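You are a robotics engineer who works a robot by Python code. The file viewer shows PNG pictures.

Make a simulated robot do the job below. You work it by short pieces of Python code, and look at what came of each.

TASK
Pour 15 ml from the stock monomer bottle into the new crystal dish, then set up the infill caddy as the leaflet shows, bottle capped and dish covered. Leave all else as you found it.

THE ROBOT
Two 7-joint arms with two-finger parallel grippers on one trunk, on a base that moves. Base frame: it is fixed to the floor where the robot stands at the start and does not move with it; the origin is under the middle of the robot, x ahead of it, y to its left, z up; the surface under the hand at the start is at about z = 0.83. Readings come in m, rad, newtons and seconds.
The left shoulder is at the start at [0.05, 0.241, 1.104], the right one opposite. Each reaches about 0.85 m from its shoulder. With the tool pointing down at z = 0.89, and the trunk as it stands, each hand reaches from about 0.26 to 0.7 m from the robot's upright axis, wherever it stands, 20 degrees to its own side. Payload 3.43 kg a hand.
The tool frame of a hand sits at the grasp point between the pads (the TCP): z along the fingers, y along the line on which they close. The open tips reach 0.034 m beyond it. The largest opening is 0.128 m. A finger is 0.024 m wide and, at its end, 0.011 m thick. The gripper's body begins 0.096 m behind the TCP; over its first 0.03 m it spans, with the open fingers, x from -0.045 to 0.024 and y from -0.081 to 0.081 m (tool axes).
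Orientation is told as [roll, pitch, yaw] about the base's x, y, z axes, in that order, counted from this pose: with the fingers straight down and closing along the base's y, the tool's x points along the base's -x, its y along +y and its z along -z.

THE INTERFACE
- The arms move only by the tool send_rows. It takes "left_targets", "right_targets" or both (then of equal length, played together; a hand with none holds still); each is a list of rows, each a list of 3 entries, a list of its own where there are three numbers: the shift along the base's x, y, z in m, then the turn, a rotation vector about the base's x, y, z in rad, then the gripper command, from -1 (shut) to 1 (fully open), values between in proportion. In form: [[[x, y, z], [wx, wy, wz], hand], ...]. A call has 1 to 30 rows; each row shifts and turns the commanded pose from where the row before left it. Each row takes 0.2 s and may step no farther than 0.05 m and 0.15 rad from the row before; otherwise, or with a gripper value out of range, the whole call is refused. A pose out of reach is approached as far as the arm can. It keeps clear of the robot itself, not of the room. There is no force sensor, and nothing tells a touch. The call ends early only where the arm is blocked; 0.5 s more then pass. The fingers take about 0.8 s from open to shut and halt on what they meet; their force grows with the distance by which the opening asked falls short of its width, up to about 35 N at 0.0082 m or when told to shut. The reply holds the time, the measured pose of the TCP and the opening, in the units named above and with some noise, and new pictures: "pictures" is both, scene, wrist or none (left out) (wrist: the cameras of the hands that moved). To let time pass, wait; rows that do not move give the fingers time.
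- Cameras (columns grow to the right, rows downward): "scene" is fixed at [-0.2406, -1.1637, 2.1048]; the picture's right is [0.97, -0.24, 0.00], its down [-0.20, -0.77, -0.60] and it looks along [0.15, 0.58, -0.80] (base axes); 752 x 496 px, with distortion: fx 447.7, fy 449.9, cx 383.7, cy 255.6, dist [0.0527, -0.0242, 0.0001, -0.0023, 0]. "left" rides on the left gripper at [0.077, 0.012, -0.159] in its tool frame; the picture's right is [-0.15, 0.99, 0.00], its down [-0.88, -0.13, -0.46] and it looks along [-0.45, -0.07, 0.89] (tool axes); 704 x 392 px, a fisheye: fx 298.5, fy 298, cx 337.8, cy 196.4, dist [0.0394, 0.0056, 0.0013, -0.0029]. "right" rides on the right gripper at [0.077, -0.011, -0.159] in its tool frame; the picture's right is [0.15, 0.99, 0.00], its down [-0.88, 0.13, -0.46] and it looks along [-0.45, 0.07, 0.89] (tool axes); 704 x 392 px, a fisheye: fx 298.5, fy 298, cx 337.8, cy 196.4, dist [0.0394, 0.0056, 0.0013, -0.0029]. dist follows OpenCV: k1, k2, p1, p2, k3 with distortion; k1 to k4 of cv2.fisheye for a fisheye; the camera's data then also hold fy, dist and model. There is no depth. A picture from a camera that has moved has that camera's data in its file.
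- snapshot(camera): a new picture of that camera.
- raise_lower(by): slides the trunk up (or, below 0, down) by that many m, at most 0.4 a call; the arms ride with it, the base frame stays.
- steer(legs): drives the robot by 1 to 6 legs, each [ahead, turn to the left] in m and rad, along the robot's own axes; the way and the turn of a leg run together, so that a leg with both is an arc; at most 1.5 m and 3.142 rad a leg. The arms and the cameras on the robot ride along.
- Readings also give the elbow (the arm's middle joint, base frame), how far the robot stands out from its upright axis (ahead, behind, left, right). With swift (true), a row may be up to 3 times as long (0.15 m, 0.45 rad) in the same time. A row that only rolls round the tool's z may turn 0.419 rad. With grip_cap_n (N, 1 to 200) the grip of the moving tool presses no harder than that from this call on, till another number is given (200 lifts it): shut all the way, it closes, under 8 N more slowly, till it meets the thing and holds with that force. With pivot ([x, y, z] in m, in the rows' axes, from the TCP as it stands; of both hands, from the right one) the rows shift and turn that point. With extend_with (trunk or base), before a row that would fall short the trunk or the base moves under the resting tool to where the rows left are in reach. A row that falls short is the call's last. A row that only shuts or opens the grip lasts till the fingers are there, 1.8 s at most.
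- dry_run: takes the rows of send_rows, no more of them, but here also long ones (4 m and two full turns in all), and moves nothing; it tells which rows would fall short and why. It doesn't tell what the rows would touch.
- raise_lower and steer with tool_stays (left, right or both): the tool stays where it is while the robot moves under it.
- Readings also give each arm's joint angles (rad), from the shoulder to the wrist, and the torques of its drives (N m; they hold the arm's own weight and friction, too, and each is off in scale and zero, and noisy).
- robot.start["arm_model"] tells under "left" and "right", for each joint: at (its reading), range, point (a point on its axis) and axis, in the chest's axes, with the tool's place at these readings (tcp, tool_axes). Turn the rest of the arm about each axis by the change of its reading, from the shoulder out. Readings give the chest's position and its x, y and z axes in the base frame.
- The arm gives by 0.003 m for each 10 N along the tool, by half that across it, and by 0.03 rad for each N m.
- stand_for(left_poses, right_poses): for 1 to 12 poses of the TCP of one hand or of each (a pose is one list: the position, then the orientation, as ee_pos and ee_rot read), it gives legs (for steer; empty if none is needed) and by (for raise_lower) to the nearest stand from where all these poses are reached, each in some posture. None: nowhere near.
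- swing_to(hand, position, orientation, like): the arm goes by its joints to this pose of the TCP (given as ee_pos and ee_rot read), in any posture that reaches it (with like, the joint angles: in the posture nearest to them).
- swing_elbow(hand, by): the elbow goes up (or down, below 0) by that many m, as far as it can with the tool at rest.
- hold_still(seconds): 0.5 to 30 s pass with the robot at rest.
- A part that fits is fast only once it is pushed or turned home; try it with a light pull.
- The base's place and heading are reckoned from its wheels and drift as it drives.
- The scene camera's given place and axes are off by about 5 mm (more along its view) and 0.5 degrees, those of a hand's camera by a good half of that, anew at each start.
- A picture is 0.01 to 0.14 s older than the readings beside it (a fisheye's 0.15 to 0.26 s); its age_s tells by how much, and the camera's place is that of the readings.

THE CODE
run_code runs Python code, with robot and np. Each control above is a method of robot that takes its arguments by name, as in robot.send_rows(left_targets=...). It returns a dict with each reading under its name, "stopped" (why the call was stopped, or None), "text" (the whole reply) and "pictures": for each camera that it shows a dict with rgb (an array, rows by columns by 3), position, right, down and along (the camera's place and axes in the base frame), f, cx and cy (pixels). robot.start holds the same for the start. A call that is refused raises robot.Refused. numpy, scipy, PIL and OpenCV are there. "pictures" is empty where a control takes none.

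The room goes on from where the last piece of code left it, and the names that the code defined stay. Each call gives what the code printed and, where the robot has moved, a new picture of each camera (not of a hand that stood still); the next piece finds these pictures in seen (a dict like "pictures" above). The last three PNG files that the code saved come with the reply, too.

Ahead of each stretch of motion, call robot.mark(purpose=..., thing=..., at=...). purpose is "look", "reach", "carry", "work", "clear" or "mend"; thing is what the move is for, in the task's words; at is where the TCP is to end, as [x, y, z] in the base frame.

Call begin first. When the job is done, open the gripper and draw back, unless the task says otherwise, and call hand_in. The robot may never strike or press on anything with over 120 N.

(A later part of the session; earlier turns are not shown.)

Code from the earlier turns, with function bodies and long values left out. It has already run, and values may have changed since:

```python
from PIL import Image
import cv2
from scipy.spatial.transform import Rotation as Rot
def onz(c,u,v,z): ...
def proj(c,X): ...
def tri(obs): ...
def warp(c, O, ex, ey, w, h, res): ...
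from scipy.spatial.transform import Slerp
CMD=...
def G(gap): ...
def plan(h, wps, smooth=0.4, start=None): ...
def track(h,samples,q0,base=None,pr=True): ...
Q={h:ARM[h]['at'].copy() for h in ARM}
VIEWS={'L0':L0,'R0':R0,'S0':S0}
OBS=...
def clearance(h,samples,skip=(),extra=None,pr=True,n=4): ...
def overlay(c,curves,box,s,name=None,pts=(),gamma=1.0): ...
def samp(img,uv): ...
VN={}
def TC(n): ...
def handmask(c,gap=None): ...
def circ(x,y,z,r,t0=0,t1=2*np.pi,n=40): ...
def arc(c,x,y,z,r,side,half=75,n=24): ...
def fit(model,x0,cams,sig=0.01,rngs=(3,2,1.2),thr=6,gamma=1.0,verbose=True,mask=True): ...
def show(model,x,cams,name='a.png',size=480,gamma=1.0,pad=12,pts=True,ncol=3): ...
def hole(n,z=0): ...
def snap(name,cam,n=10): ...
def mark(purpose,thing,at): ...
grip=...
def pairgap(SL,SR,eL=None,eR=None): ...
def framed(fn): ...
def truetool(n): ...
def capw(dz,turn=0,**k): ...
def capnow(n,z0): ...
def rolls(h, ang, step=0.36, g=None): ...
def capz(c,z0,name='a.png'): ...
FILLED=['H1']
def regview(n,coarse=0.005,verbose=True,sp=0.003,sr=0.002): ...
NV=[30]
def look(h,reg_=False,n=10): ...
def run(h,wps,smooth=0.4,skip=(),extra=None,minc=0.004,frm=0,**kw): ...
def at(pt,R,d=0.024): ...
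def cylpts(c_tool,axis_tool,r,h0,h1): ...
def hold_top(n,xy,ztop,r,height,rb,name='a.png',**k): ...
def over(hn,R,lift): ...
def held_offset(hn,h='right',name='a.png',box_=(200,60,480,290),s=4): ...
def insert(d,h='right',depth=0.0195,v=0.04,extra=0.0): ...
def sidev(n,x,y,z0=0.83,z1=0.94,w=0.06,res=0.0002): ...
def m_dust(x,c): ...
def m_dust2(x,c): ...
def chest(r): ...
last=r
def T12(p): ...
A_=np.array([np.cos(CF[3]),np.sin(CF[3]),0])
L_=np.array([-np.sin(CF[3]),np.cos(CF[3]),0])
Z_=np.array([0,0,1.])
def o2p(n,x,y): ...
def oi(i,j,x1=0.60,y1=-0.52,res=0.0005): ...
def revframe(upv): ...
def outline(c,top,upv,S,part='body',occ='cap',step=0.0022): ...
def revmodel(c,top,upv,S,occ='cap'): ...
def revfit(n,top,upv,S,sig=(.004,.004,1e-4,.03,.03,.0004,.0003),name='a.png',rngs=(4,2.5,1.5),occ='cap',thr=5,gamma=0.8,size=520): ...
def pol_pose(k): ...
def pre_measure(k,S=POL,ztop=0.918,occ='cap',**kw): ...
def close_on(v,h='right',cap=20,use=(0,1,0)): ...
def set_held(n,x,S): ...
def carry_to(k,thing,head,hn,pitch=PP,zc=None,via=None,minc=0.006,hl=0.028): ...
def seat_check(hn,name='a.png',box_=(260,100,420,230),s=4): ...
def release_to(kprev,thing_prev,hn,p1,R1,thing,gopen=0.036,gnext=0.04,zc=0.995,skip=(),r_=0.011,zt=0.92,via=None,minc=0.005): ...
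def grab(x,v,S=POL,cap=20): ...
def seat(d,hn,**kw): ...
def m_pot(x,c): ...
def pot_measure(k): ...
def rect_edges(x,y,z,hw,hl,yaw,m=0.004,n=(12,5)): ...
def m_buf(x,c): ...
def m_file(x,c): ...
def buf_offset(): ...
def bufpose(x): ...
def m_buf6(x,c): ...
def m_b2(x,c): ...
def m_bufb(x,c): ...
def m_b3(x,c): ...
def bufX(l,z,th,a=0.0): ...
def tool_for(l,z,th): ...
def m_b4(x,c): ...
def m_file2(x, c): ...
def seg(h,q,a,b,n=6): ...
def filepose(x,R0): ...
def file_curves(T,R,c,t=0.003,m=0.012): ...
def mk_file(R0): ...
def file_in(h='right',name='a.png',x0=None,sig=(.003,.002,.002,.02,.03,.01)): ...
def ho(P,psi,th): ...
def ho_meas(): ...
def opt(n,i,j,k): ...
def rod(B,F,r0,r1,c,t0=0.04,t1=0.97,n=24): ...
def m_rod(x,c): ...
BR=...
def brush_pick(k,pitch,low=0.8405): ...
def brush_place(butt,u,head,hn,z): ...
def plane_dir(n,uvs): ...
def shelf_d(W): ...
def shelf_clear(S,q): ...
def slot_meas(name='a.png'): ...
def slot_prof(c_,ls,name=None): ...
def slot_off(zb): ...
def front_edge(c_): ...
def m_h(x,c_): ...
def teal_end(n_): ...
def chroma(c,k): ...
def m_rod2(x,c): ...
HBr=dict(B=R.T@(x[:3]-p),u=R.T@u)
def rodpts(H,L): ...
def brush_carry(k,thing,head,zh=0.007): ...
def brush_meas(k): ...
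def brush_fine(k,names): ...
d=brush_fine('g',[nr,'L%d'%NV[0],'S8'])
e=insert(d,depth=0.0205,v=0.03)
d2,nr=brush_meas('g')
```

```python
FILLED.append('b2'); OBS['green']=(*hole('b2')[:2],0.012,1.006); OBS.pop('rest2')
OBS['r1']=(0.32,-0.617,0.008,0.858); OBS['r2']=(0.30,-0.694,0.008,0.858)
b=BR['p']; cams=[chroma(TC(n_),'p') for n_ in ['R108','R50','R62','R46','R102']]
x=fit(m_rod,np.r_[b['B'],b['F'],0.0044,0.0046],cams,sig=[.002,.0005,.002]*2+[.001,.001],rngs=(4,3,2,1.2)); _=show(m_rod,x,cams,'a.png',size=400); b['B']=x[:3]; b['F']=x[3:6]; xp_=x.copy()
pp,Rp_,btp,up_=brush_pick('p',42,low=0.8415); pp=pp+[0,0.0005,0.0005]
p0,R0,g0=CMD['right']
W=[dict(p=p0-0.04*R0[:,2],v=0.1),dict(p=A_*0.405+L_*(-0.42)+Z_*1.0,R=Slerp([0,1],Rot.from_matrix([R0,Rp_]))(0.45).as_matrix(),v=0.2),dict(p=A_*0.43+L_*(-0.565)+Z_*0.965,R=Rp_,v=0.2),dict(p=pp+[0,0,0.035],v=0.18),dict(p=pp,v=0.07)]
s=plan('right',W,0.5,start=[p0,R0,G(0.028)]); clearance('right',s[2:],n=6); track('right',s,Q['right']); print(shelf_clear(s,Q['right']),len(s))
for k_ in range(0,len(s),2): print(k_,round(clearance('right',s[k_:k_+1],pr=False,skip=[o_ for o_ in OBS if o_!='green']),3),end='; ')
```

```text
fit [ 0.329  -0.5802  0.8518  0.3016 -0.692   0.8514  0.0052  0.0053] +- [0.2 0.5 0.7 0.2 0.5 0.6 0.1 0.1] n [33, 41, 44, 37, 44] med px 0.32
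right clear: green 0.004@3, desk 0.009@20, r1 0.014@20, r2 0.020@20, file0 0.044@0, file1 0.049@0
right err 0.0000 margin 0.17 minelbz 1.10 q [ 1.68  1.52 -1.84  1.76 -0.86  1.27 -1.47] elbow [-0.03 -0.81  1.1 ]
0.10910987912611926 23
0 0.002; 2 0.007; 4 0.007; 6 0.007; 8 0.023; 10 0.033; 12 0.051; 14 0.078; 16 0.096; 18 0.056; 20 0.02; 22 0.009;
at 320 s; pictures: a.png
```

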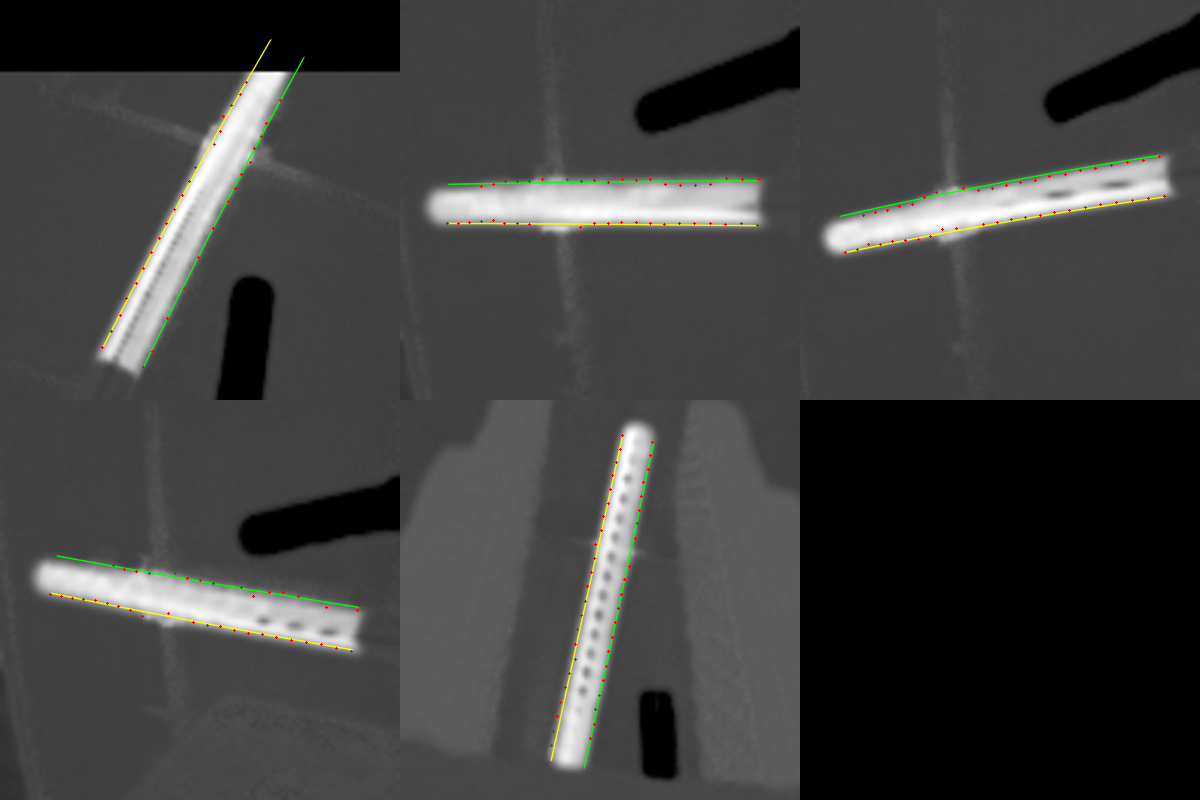

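```python
W=[dict(p=p0-0.052*R0[:,2],v=0.12),dict(p=A_*0.392+L_*(-0.40)+Z_*1.005,R=Slerp([0,1],Rot.from_matrix([R0,Rp_]))(0.42).as_matrix(),v=0.2),dict(p=A_*0.425+L_*(-0.565)+Z_*0.965,R=Rp_,v=0.2),dict(p=pp+[0,0,0.035],v=0.18),dict(p=pp,v=0.07)]
s=plan('right',W,0.5,start=[p0,R0,G(0.028)]); track('right',s,Q['right'])
cg=[round(clearance('right',s[k_:k_+1],pr=False,skip=[o_ for o_ in OBS if o_!='green']),3) for k_ in range(len(s))]; print(cg); assert min(cg[3:14])>0.012
mark('clear','green brush',W[0]['p']); grip('right',G(0.028))
mark('reach','pink brush',pp); run('right',W,0.5,frm=3,minc=0.005)
nr=look('right',True); cams=[chroma(TC(n_),'p') for n_ in [nr,'R108','R50','R62','R46']]
x=fit(m_rod,xp_,cams,sig=[.002,.0005,.002]*2+[.001,.001],rngs=(4,3,2,1.2)); xp_=x.copy(); _=show(m_rod,x,cams[:1],'a.png',size=500)
p,R=truetool(nr); u=(x[:3]-x[3:6])/np.linalg.norm(x[:3]-x[3:6]); gp=x[:3]-u*b['s']; v=R.T@(gp-p); print('grip pt in tool',(v*1000).round(1),'u',(R.T@u).round(3),'lowest corner z',(p+R@[-0.012,0,0.034])[2],'rod z',gp[2])
```

```text
right err 0.0000 margin 0.15 minelbz 1.10 q [ 1.68  1.52 -1.83  1.76 -0.86  1.27 -1.47] elbow [-0.03 -0.81  1.1 ]
[np.float64(0.002), np.float64(0.003), np.float64(0.013), np.float64(0.02), np.float64(0.021), np.float64(0.019), np.float64(0.02), np.float64(0.024), np.float64(0.03), np.float64(0.034), np.float64(0.038), np.float64(0.04), np.float64(0.046), np.float64(0.056), np.float64(0.068), np.float64(0.082), np.float64(0.097), np.float64(0.093), np.float64(0.075), np.float64(0.052), np.float64(0.033), np.float64(0.02), np.float64(0.012), np.float64(0.009)]
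right t 321.1 pos [ 0.3568 -0.4848  0.92  ] err [ 0.6178 -0.1879 -1.798 ] roterr [ 0.0009  0.0027 -0.0063] gap 0.0278 q [ 2.14 -0.15 -2.22  2.12 -1.61  1.77 -0.19] elb [ 0.27 -0.49  1.26]
right clear: desk 0.009@20, r1 0.014@20, green 0.019@2, r2 0.020@20
right t 326.6 pos [ 0.3086 -0.6634  0.8752] err [ 0.2783  0.7032 -0.0965] roterr [0.002  0.0041 0.0002] gap 0.0278 q [ 1.88  1.52 -2.04  1.76 -0.84  1.27 -1.48] elb [-0.02 -0.81  1.1 ]
R114 reg 0 [0. 0. 0. 0. 0. 0.] med px nan
fit [ 0.3283 -0.5802  0.8532  0.3012 -0.692   0.8526  0.0043  0.0047] +- [0.2 0.5 0.5 0.1 0.5 0.4 0.1 0.1] n [44, 28, 33, 44, 40] med px 0.23
grip pt in tool [-3.7  0.2 25.2] u [ 0.746 -0.004  0.666] lowest corner z 0.840654228744118 rod z 0.8527921074626685
at 327 s; pictures: scene, right, a.png
```

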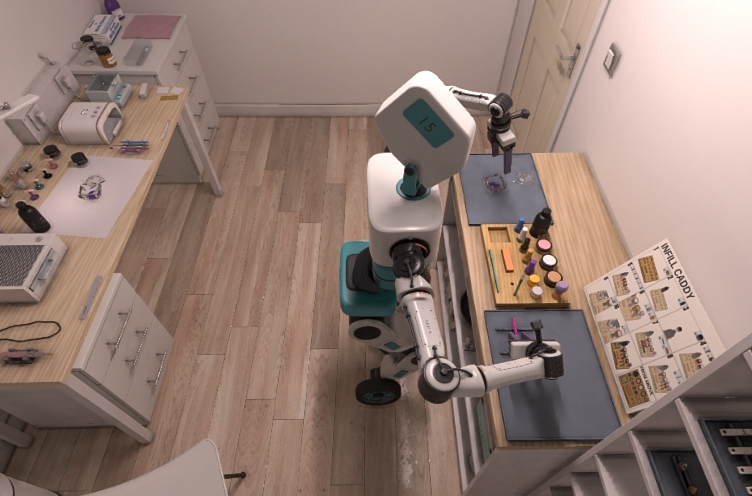

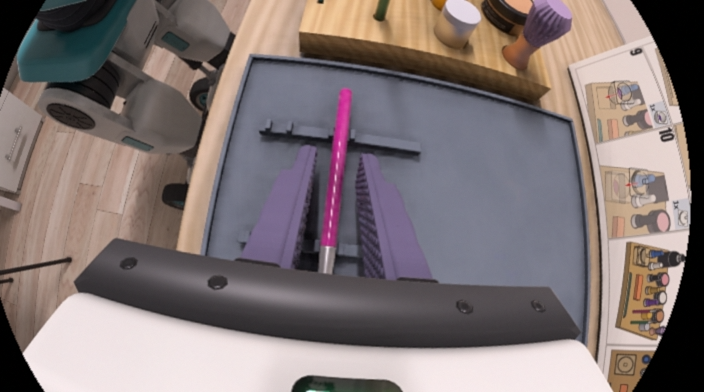

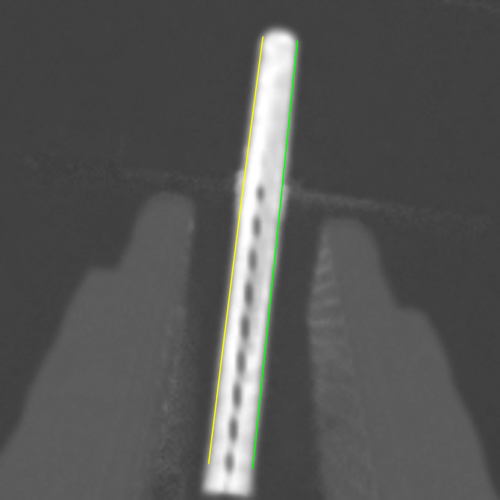

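```python
grip('right',-1,grip_cap_n=12)
nr=look('right'); c=chroma(TC(nr),'p'); p,R=truetool(nr)
x=fit(m_rod2,np.r_[xp_[:6],0.0044],[c],sig=[.002,.002,.0005]*2+[.0003],rngs=(4,3,2,1.2)); _=show(m_rod2,x,[c],'b.png',size=500)
u=(x[:3]-x[3:6])/np.linalg.norm(x[:3]-x[3:6]); HBr=dict(B=R.T@(x[:3]-p),u=R.T@u); HBr['u'][1]=-0.002; print(HBr,last['right_finger_gap'])
p2,R2=brush_place(HBr['B'],HBr['u'],-52,'b1',0.007); p0,R0,g0=CMD['right']; sl=Slerp([0,1],Rot.from_matrix([R0,R2]))
W=[dict(p=p0+[0,0,0.065],v=0.12),dict(p=A_*0.405+L_*(-0.46)+Z_*0.985,R=sl(0.5).as_matrix(),w=0.55,v=0.18),dict(p=p2-A_*0.012+[0,0,0.03],R=R2,w=0.55,v=0.18),dict(p=p2,v=0.07)]
s=plan('right',W,0.5); ex=rodpts(HBr,b['L']); track('right',s,Q['right']); pairgap([CMD['left']],s)
sg=[[a_,b_,G(0.009)] for a_,b_,_ in s]; cg=[float(round(clearance('right',sg[k_:k_+1],extra=ex,pr=False,skip=[o_ for o_ in OBS if o_!='green']),3)) for k_ in range(len(s))]; print(cg)
print('rod lowest',[float(round((ex@R_.T+p_)[:,2].min(),3)) for p_,R_,_ in s]); clearance('right',sg[3:],extra=ex,n=6)
```

```text
right t 328.3 pos [ 0.3089 -0.6636  0.8752] err [ 0.5783  0.5032 -0.0965] roterr [ 0.0015  0.0019 -0.0018] gap 0.0089 q [ 1.88  1.52 -2.04  1.76 -0.84  1.26 -1.48] elb [-0.02 -0.81  1.1 ]
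fit [ 0.3274 -0.5836  0.8531  0.3007 -0.6919  0.8526  0.0045] +- [0.2 0.4 0.5 0.6 2.  0.5 0.1] n [29] med px 0.20
{'B': array([ 0.0475, -0.0005,  0.0708]), 'u': array([ 0.7458, -0.002 ,  0.6662])} 0.0089
right err 0.0000 margin 0.13 minelbz 1.10 q [ 2.25  0.05 -2.05  2.19 -1.6   1.62 -0.48] elbow [ 0.25 -0.55  1.29]
hand-hand 0.223@23 arm 0.204@21
[0.014, 0.028, 0.049, 0.067, 0.067, 0.061, 0.057, 0.056, 0.056, 0.059, 0.058, 0.052, 0.045, 0.035, 0.024, 0.011, 0.002, 0.005, 0.008, 0.01, 0.012, 0.012, 0.011, 0.011]
rod lowest [0.859, 0.873, 0.894, 0.91, 0.917, 0.916, 0.914, 0.913, 0.912, 0.912, 0.912, 0.911, 0.909, 0.905, 0.901, 0.899, 0.897, 0.896, 0.895, 0.893, 0.887, 0.876, 0.869, 0.866]
right clear: green 0.002@13, file1 0.030@13, file0 0.030@13, desk 0.033@20, file2 0.034@14, file3 0.042@14
at 328 s; pictures: scene, right, b.png
```

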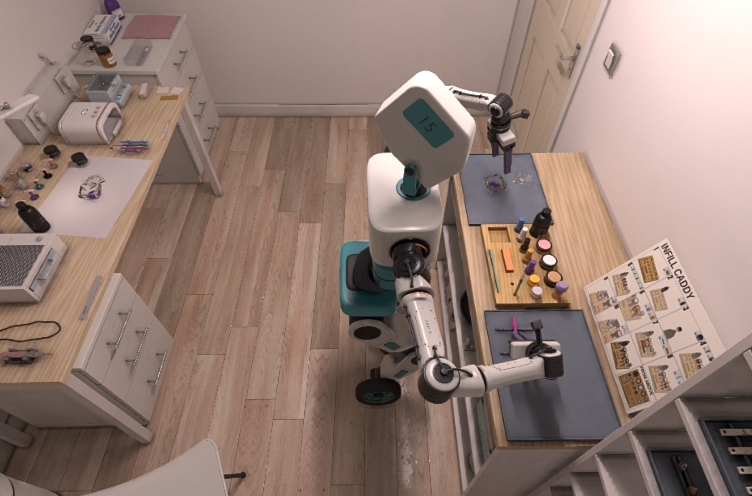

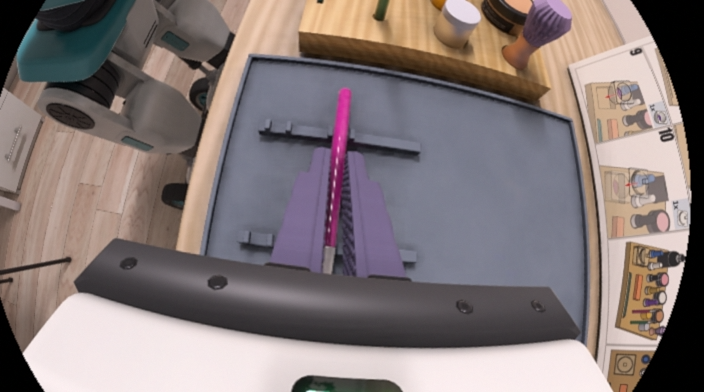

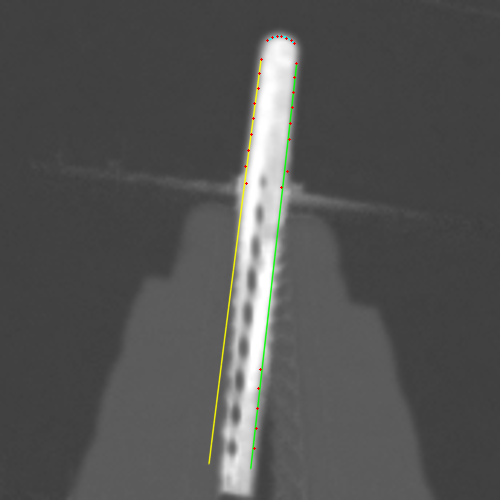

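```python
p2,R2=brush_place(HBr['B'],HBr['u'],-58,'b1',0.007); sl=Slerp([0,1],Rot.from_matrix([R0,R2]))
W=[dict(p=p0+[0,0,0.065],v=0.12),dict(p=A_*0.40+L_*(-0.44)+Z_*0.985,R=sl(0.55).as_matrix(),w=0.55,v=0.18),dict(p=p2-A_*0.022+L_*0.012+[0,0,0.03],R=R2,w=0.55,v=0.18),dict(p=p2,v=0.07)]
s=plan('right',W,0.5); track('right',s,Q['right'])
sg=[[a_,b_,G(0.009)] for a_,b_,_ in s]; cg=[float(round(clearance('right',sg[k_:k_+1],extra=ex,pr=False,skip=[o_ for o_ in OBS if o_!='green']),3)) for k_ in range(len(s))]; print(cg)
mark('carry','pink brush',p2-Z_*0.027); run('right',W,0.5,extra=ex,frm=3,skip=('r1','r2'),minc=0.009)
d,nr=brush_meas('p'); d=brush_fine('p',[nr,'L%d'%NV[0],'S8'])
```

```text
right err 0.0000 margin 0.14 minelbz 1.10 q [ 2.26  0.01 -2.06  2.11 -1.52  1.62 -0.45] elbow [ 0.25 -0.53  1.29]
[0.014, 0.028, 0.05, 0.067, 0.065, 0.058, 0.054, 0.053, 0.054, 0.056, 0.052, 0.049, 0.045, 0.036, 0.025, 0.016, 0.015, 0.021, 0.026, 0.026, 0.022, 0.016, 0.013, 0.012]
right clear: green 0.012@20, file1 0.028@13, file2 0.029@14, file0 0.031@12
right t 333.7 pos [ 0.3658 -0.4477  0.9483] err [-0.6845 -1.1054 -0.3193] roterr [ 0.0008 -0.0018  0.0018] gap 0.0088 q [ 2.23  0.03 -2.04  2.11 -1.54  1.66 -0.44] elb [ 0.25 -0.54  1.28]
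R116 reg 7 [ 4.2 -3.1  0.4  0.1 -0.1 -0.5] med px 0.05
L117 reg 28 [-1.8  0.5 -0.3  0.1 -0.  -0.9] med px 0.09
fit [ 0.38   -0.4687  0.8639  0.38   -0.4681  0.9234  0.0037] +- [0.7 1.  0.8 0.3 0.3 0.3 0.1] n [47] med px 0.24
model: hole-butt [-2.5  3.3 -4.4] lean [ 0.002  0.003 -1.   ] refit moved [ 0.1 -0.6  0.5]
R116 hole offset [ 0.2 -0.1  0. ]
L117 hole offset [-0.7 -0.2  0. ]
S8 hole offset [ 0.4 -0.5  0. ]
fit [ 0.3789 -0.4671  0.0013  0.0048  0.0037] +- [ 0.2  0.4  6.8 11.3  0.1] n [48, 48, 37] med px 0.22
hole-butt [-1.5  2.5 -4.4]
at 334 s; pictures: scene, right, a.png, b.png
```

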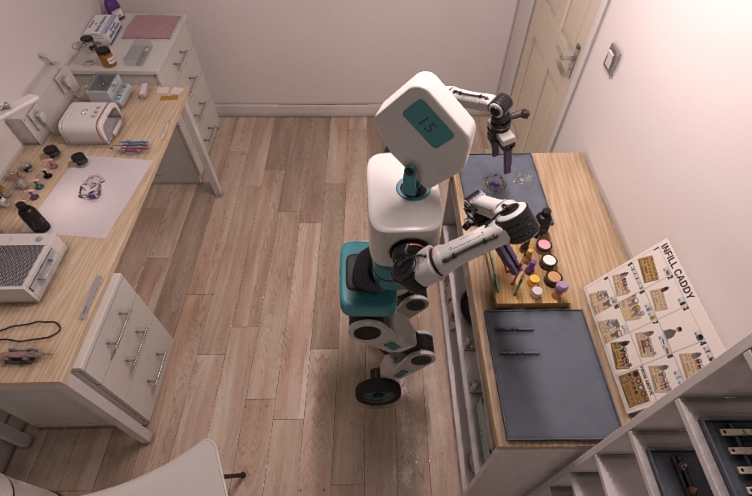

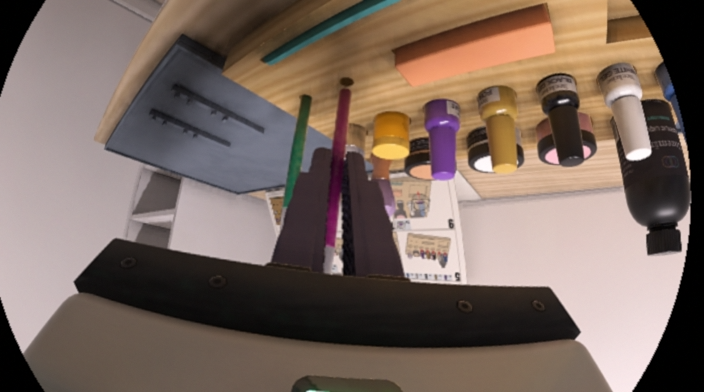

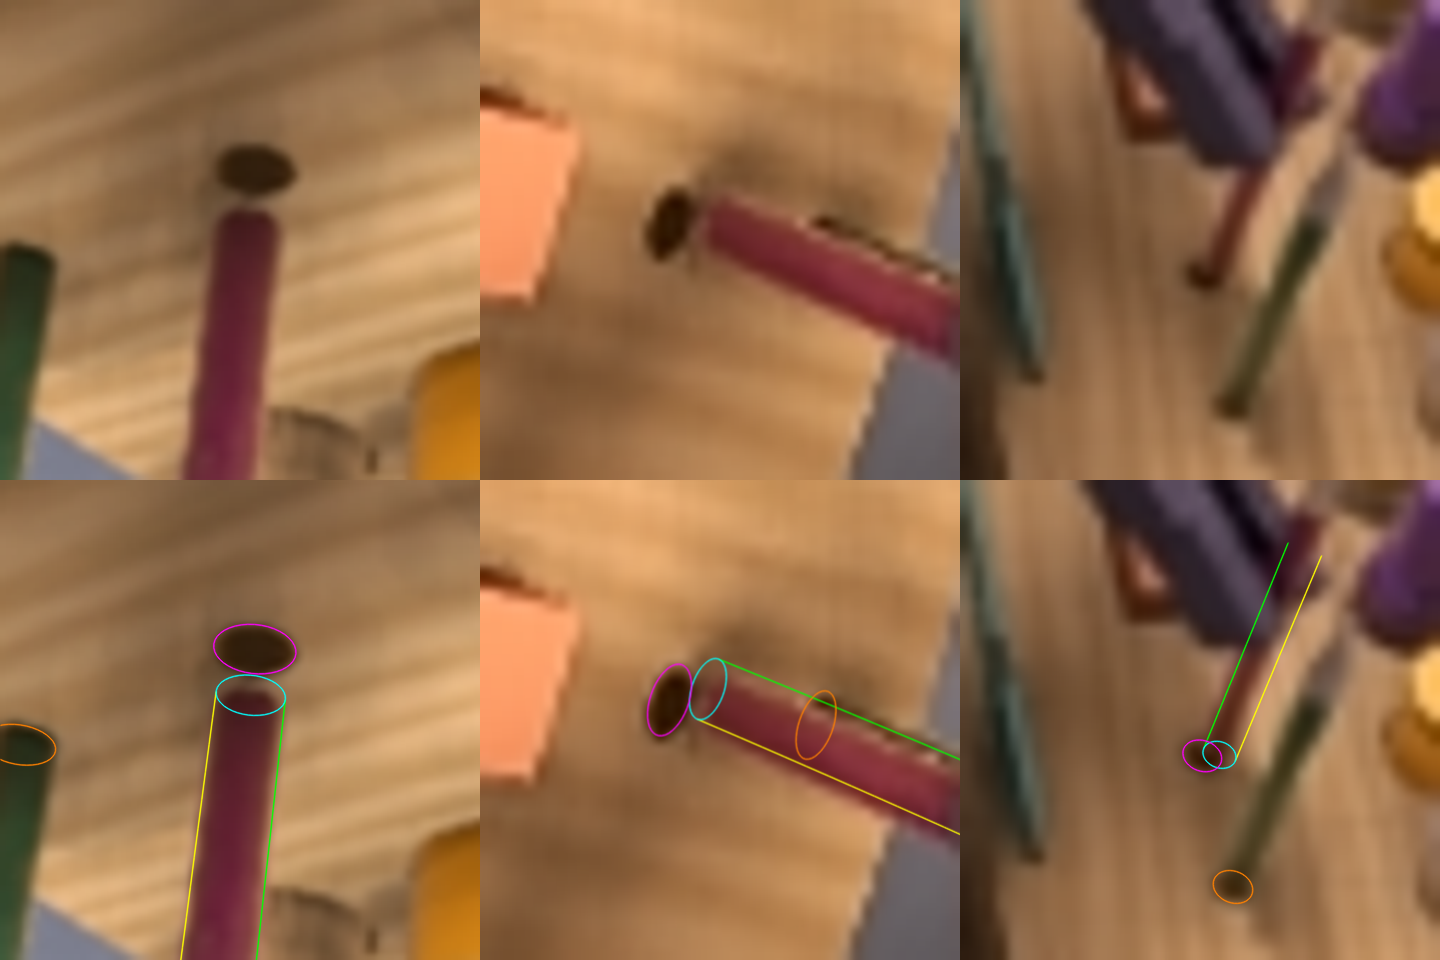

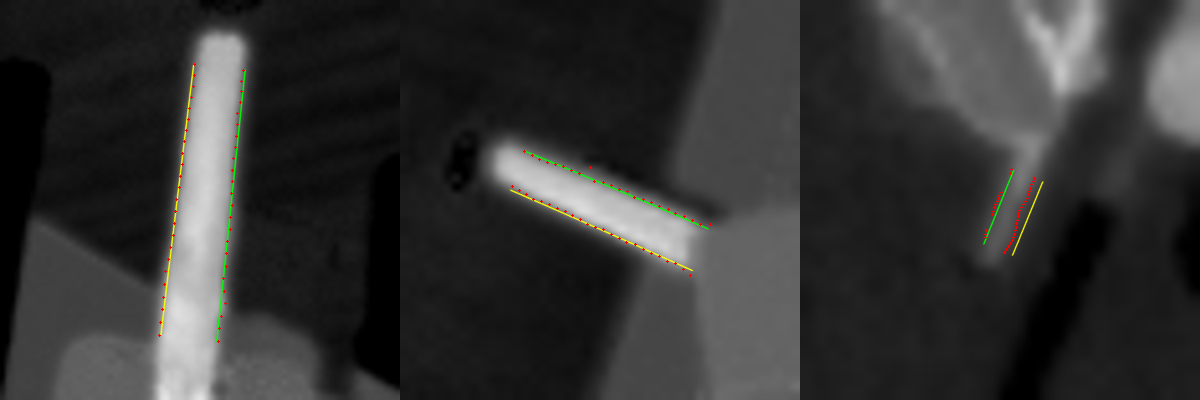

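```python
def brush_lat(k,names,zs=(0.012,0.018,0.024,0.030,0.036)):
    H=hole(BR[k]['hn']); Am=[];bm=[];wt=[]
    for n_ in names:
        c_=TC(n_); h_=fit(m_h,[*H[:2],0.0053],[c_],sig=[.003,.003,.0002],rngs=(2.5,1.5,1.2),verbose=False,mask=False); Hc=np.r_[h_[:2],H[2]]
        v=Hc-c_['position']; v[2]=0; v/=np.linalg.norm(v); s=np.cross(Z_,v); ch=chroma(c_,k)['rgb'][...,0].astype(float); tt=np.arange(-0.011,0.011,0.0001); o=[]
        for z in zs:
            X=Hc+Z_*np.linspace(z-0.003,z+0.003,7)[:,None,None]+s*tt[None,:,None]; pr=samp(ch,proj(c_,X.reshape(-1,3)).reshape(7,-1,2)).mean(0); bg=0.5*(pr[:15].mean()+pr[-15:].mean()); w=np.clip(pr-(bg+0.35*(pr.max()-bg)),0,None); o.append(w@tt/w.sum())
        print(n_,'dir %.0f'%np.degrees(np.arctan2(v[1],v[0])),(np.array(o)*1e3).round(1)); Am.append(s[:2]); bm.append(np.median(o[:4])); wt.append({'R':1/0.15,'L':1/0.3,'S':1/0.5}[n_[0]])
    Am=np.array(Am);bm=np.array(bm);wt=np.array(wt); sol=np.linalg.lstsq(Am*wt[:,None],bm*wt,rcond=None)[0]; print('rod-hole',(sol*1e3).round(1),'res',((Am@sol-bm)*1e3).round(2)); return -sol
dxy=brush_lat('p',[nr,'L%d'%NV[0],'S8'])
```

```text
R116 dir -55 [-0.1 -0.2 -0.3 -0.2 -0.1]
L117 dir -110 [2.4 2.1 2.1 2.1 2.1]
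S8 dir 48 [-1.6 -1.5 -1.4 -1.3 -1.4]
rod-hole [ 1.2 -2. ] res [ 0.03 -0.33 -0.77]
at 334 s; pictures: none, as the robot has not moved
```

```python
d=np.r_[dxy,-0.007]
e=insert(d,depth=0.0195,v=0.03); d2,nr=brush_meas('p'); print(e)
```

```text
right t 335.5 pos [ 0.3657 -0.4453  0.9208] err [ 0.3998 -0.7285 -1.3193] roterr [-0.0004 -0.0018  0.001 ] gap 0.0088 q [ 2.17 -0.02 -2.08  2.11 -1.58  1.64 -0.38] elb [ 0.26 -0.53  1.27]
torque change [-0.1  0.1 -0.2  0.5  0.1 -0.2 -0. ]
R118 reg 15 [ 1.  -1.6  0.7  0.3 -0.1 -3.2] med px 0.05
L119 reg 27 [-1.7  0.7 -0.4  0.3 -0.1 -0.5] med px 0.08
fit [ 0.3773 -0.4627  0.8402  0.3768 -0.4624  0.8999  0.0036] +- [0.6 0.8 0.7 0.2 0.3 0.3 0.1] n [35] med px 0.16
model: hole-butt [ 0.3 -2.2 19.1] lean [ 0.003 -0.002 -1.   ] refit moved [ 0.2 -0.2  0.3]
-0.001319298678148284
at 335 s; pictures: scene, right, a.png
```

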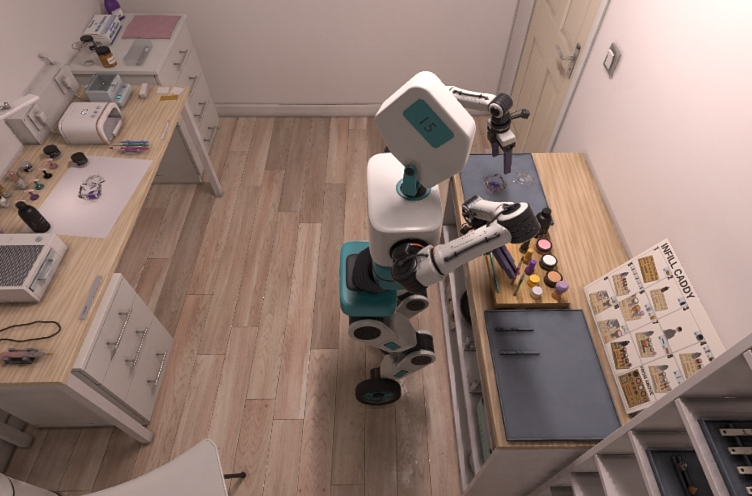

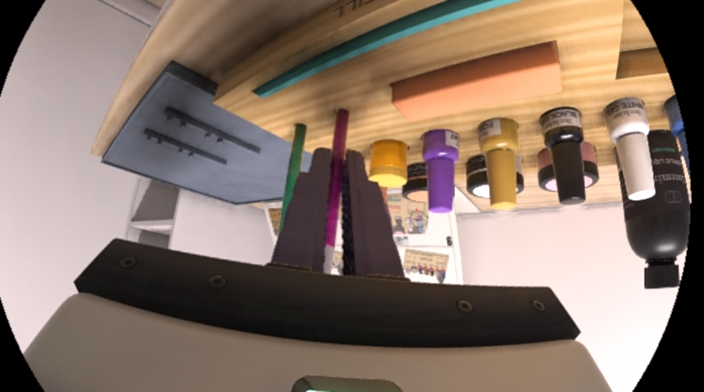

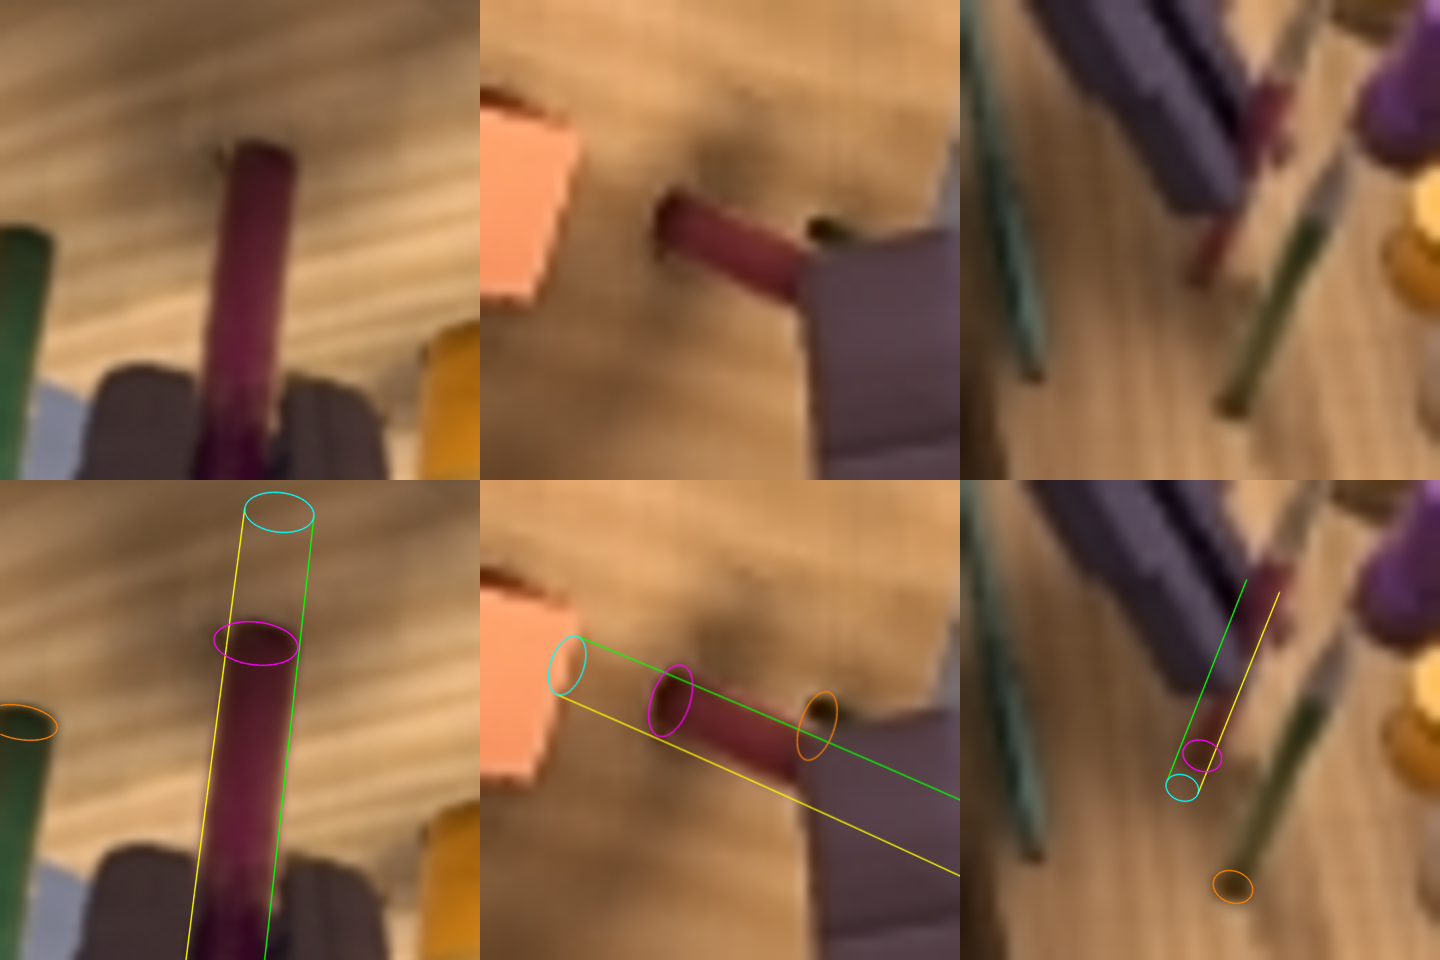

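```python
FILLED.append('b1'); OBS['pink']=(*hole('b1')[:2],0.012,1.015); OBS.pop('r1');OBS.pop('r2')
def patch(n_,X,rad,size=480,gamma=0.85):
    c_=TC(n_); v=X-c_['position']; v/=np.linalg.norm(v); ex=np.cross(v,Z_) if abs(v[2])<0.97 else np.array([0,-1.,0]); ex=ex-v*(ex@v); ex/=np.linalg.norm(ex); ey=np.cross(v,ex)
    im=warp(c_,X-ex*rad-ey*rad,ex,ey,2*rad,2*rad,2*rad/size); im=(255*(cv2.resize(im,(size,size))/255.)**gamma).astype(np.uint8); cv2.putText(im,n_,(5,18),0,0.6,(0,255,0),1); return im
DC=np.array([*OBS['dish'][:2],0.86]); LC=np.array([*OBS['lid'][:2],0.85])
print([n_ for n_ in VIEWS if n_[0]=='R' and 36<=int(n_[1:])<=49])
Image.fromarray(np.vstack([np.hstack([patch(n_,DC,0.062) for n_ in r_]) for r_ in (['L119','R49','R39'],['R37','R43','L45'])])).save('a.png')
Image.fromarray(np.vstack([np.hstack([patch(n_,LC,0.062) for n_ in r_]) for r_ in (['L119','R4','R39'],['R5','R43','L7'])])).save('b.png')
```

```text
['R36', 'R37', 'R38', 'R39', 'R40', 'R41', 'R42', 'R43', 'R44', 'R46', 'R47', 'R48', 'R49']
at 335 s; pictures: a.png, b.png
```

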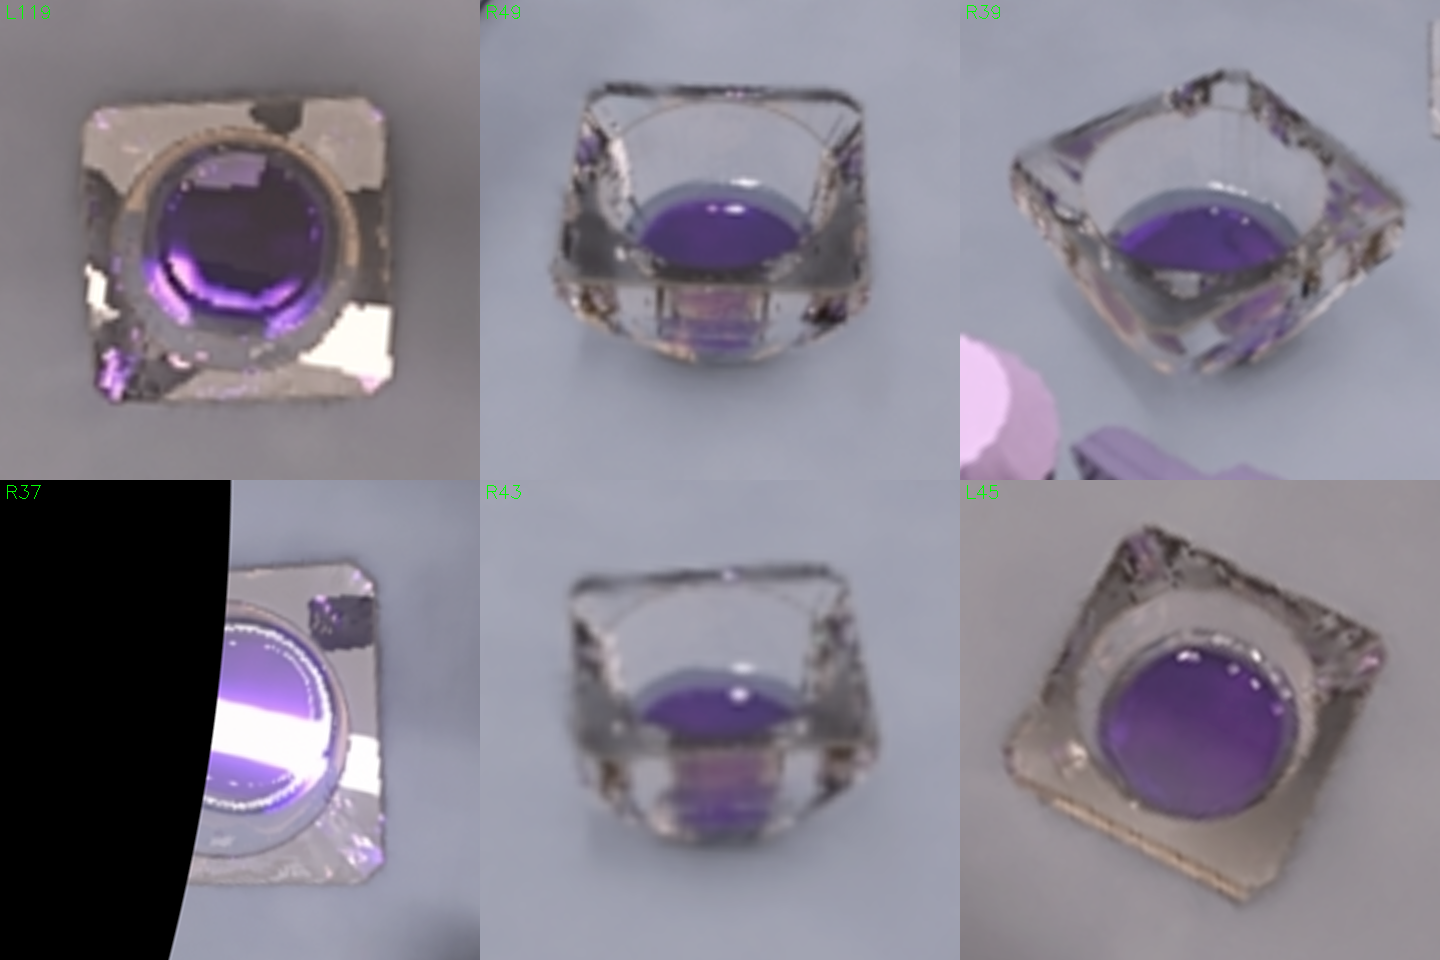

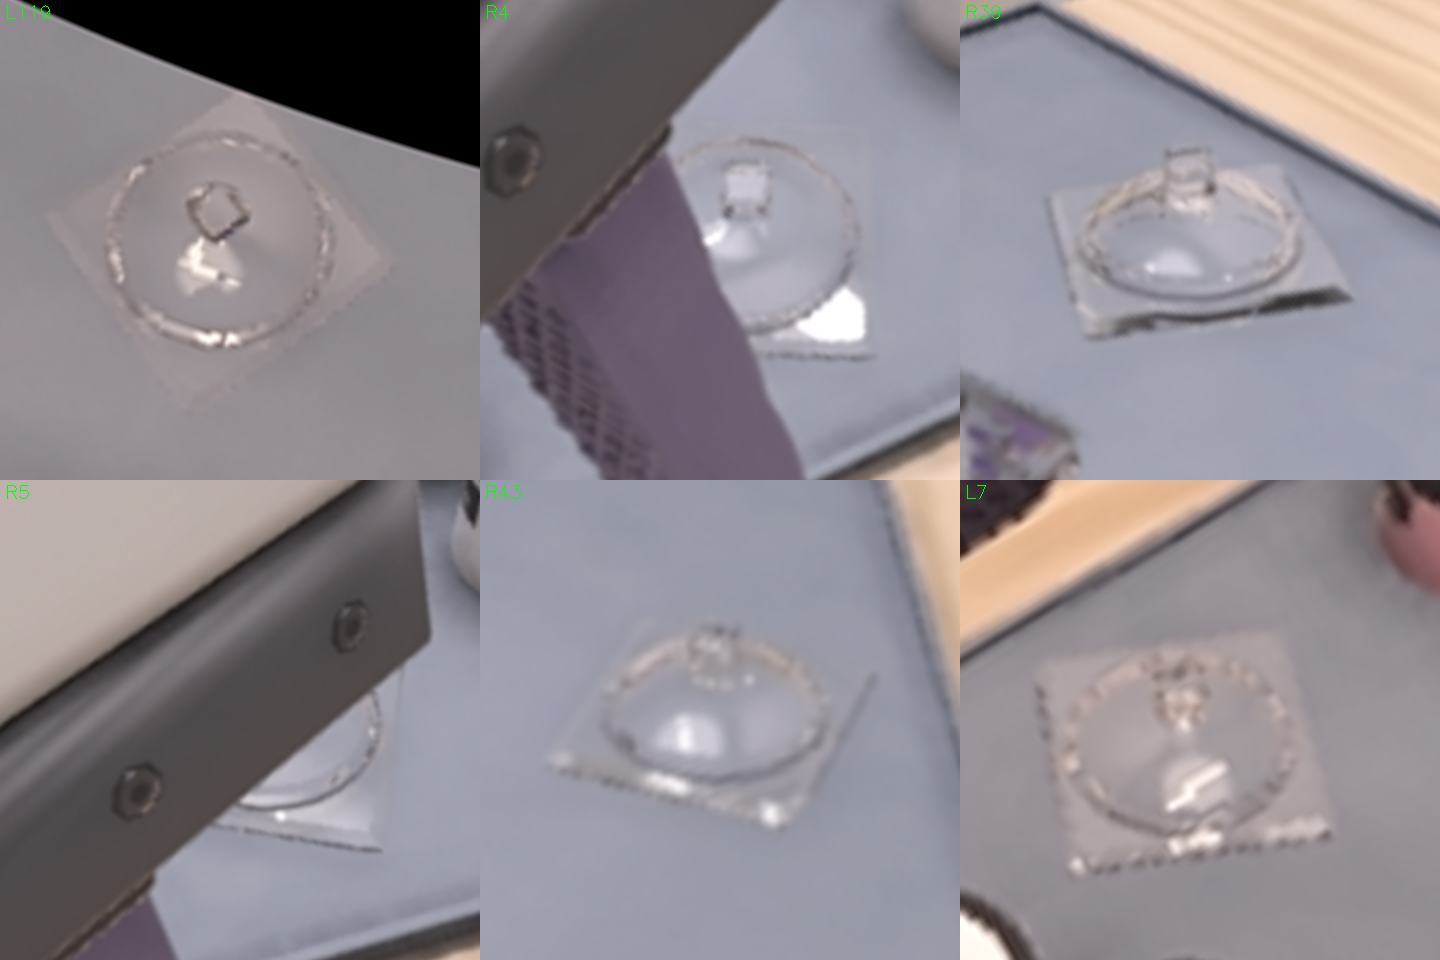

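```python
def m_dish(x,c): return rect_edges(x[0],x[1],x[2],x[3],x[3],x[4],m=0.007,n=(14,14))+[circ(x[0],x[1],x[2],x[5])]
for n_ in ('R39','R36'): 
    if n_ not in VN: regview(n_)
vs=['L119','L45','R49','R37','R39','R48']; cams=[TC(n_) for n_ in vs]
xD=fit(m_dish,[*DC[:2],0.8786,0.0365,0.027,0.030],cams,sig=[.003,.003,.002,.002,.03,.001],rngs=(3,2,1.2)); _=show(m_dish,xD,cams,'a.png',size=480)
def sidew(n_,X,w=0.11,z0=0.815,z1=0.90,off=0.0):
    c_=TC(n_); v=X-c_['position']; v[2]=0; v/=np.linalg.norm(v); ex=np.array([v[1],-v[0],0]); res=0.00015
    im=warp(c_,np.r_[X[:2],z1]-ex*w/2-v*off,ex,[0,0,-1],w,z1-z0,res).copy()
    for z in np.arange(0.82,z1,0.01): j=int((z1-z)/res); cv2.line(im,(0,j),(14,j),(255,255,0),1); cv2.putText(im,'%.2f'%z,(16,j+4),0,0.4,(255,255,0),1)
    for u in np.arange(-0.05,0.051,0.01): i=int((u+w/2)/res); cv2.line(im,(i,0),(i,10),(255,255,0),1)
    cv2.putText(im,n_+' el %.0f az %.0f'%(np.degrees(np.arcsin((c_['position']-X)[2]/np.linalg.norm(c_['position']-X))),np.degrees(np.arctan2(v[1],v[0]))),(250,30),0,0.6,(0,255,0),1); return im
X=np.r_[xD[:2],0.86]
for n_ in VIEWS:
    c_=TC(n_); uv=proj(c_,X)[0]; dv=c_['position']-X
    if 10<uv[0]<694 and 10<uv[1]<380 and (X-c_['position'])@c_['along']>0 and dv[2]/np.linalg.norm(dv)<0.62 and handmask(c_)[int(uv[1]),int(uv[0])]==0: print(n_,uv.round(0),'el %.0f d %.2f'%(np.degrees(np.arcsin(dv[2]/np.linalg.norm(dv))),np.linalg.norm(dv)))
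```

```text
R39 reg 0 [0. 0. 0. 0. 0. 0.] med px nan
fit [ 0.5039 -0.0136  0.8798  0.0361  0.0366  0.0298] +- [0.1 0.1 0.1 0.1 3.2 0.1] n [86, 89, 67, 27, 57, 80] med px 0.44
at 335 s; pictures: a.png
```

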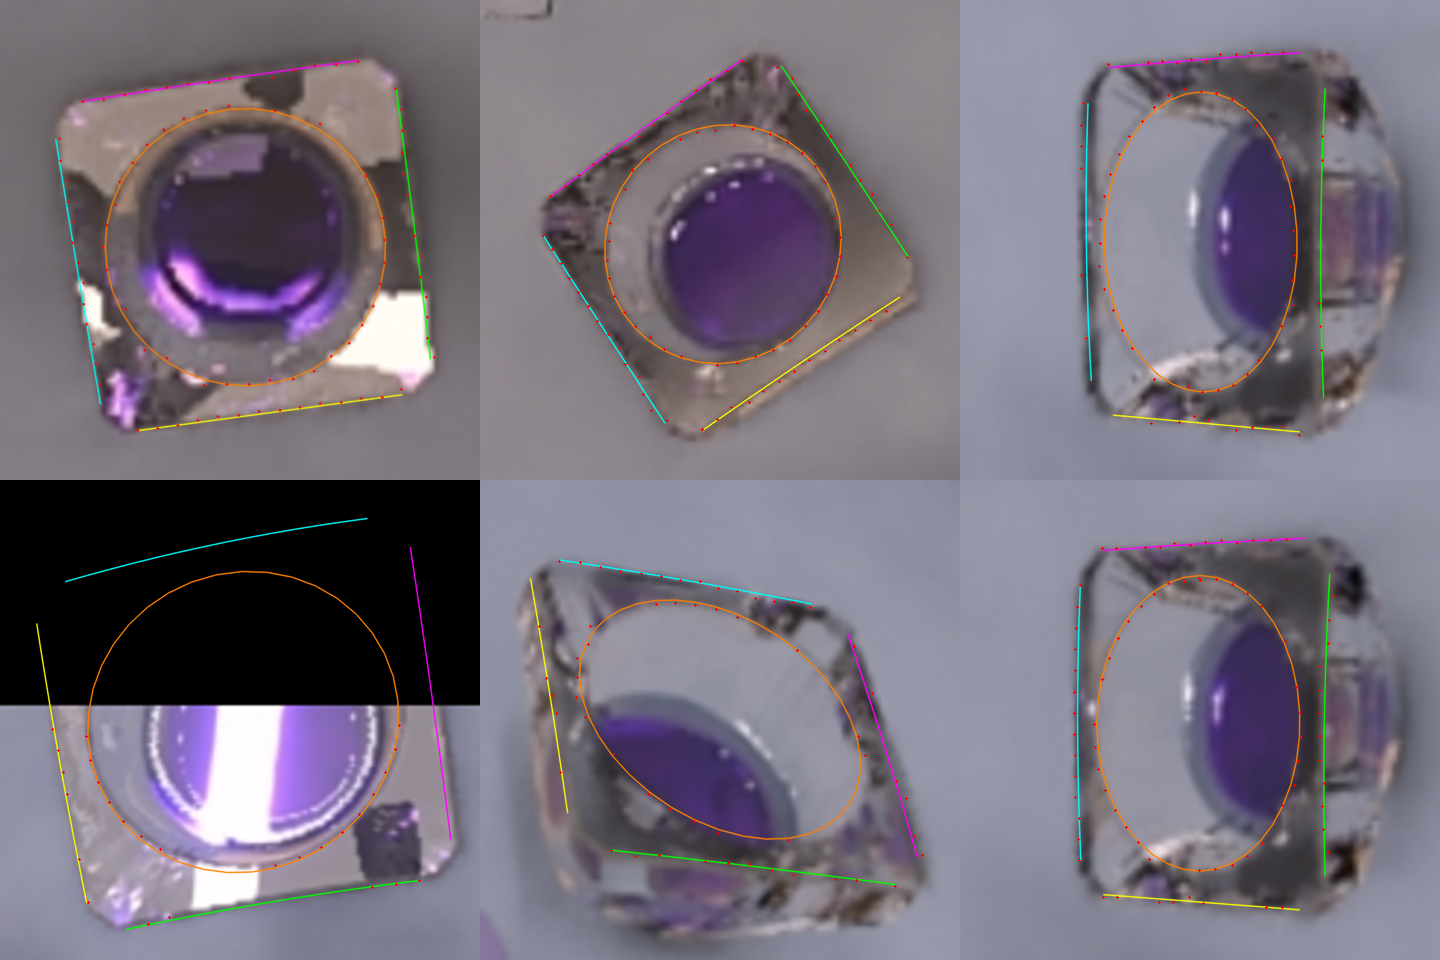

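```python
def m_foot(x,c): return [arc(c,xD[0],xD[1],0.837,x[0],'near',half=35)]
cams=[TC(n_) for n_ in ['R49','R48','R43','R39']]
xr=fit(m_foot,[0.029],cams,sig=[.004],rngs=(4,2,1.2))
ims=[]
for c_ in cams[:1]+cams[2:]+[TC('L45')]:
    cur=m_dish(xD,c_)+[circ(xD[0],xD[1],0.837,xr[0])]; uv=proj(c_,np.vstack(cur)); cen=(uv.min(0)+uv.max(0))/2; hw=int((uv.max(0)-uv.min(0)).max()/2+8); bx=(int(cen[0])-hw,int(cen[1])-hw,int(cen[0])+hw,int(cen[1])+hw)
    ims.append(np.vstack([cv2.resize(overlay(c_,cv_,bx,400/(2*hw)),(400,400)) for cv_ in([],cur)]))
Image.fromarray(np.hstack(ims)).save('a.png')
def pp_(n_,X,rad,i,j,size=480):
    c_=TC(n_); v=X-c_['position']; v/=np.linalg.norm(v); ex=np.cross(v,Z_) if abs(v[2])<0.97 else np.array([0,-1.,0]); ex=ex-v*(ex@v); ex/=np.linalg.norm(ex); ey=np.cross(v,ex)
    return (c_,*proj(c_,X+ex*rad*(2*(i%size)/size-1)+ey*rad*(2*(j%size)/size-1))[0])
kn,e=tri([pp_('L119',LC,0.062,218,210),pp_('R4',LC,0.062,745,183),pp_('R39',LC,0.062,1189,163),pp_('R43',LC,0.062,714,640),pp_('L7',LC,0.062,1181,700)]); print('knob top',kn,e)
for ij in [(45,215),(243,88),(395,262),(195,412)]:
    c_,u_,v_=pp_('L119',LC,0.062,*ij); print(onz(c_,u_,v_,0.843).round(4))
for ij in [(1047,190),(1283,166),(1355,296),(1087,335)]:
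    c_,u_,v_=pp_('R39',LC,0.062,*ij); print(onz(c_,u_,v_,0.843).round(4))
```

```text
fit [0.0243] +- [0.2] n [17, 21, 22, 16] med px 0.49
knob top [0.6433 0.004  0.8697] [array([-1.4, -0.2]), array([ 1.7, -0.4]), array([-2. , -1.5]), array([0.4, 0.4]), array([1.6, 1. ])]
[0.6409 0.0497 0.843 ]
[0.6882 0.0061 0.843 ]
[ 0.6478 -0.0435  0.843 ]
[ 0.5979 -0.0011  0.843 ]
[0.6471 0.0533 0.843 ]
[0.6972 0.0061 0.843 ]
[ 0.6534 -0.0434  0.843 ]
[0.6017 0.0013 0.843 ]
at 335 s; pictures: a.png
```

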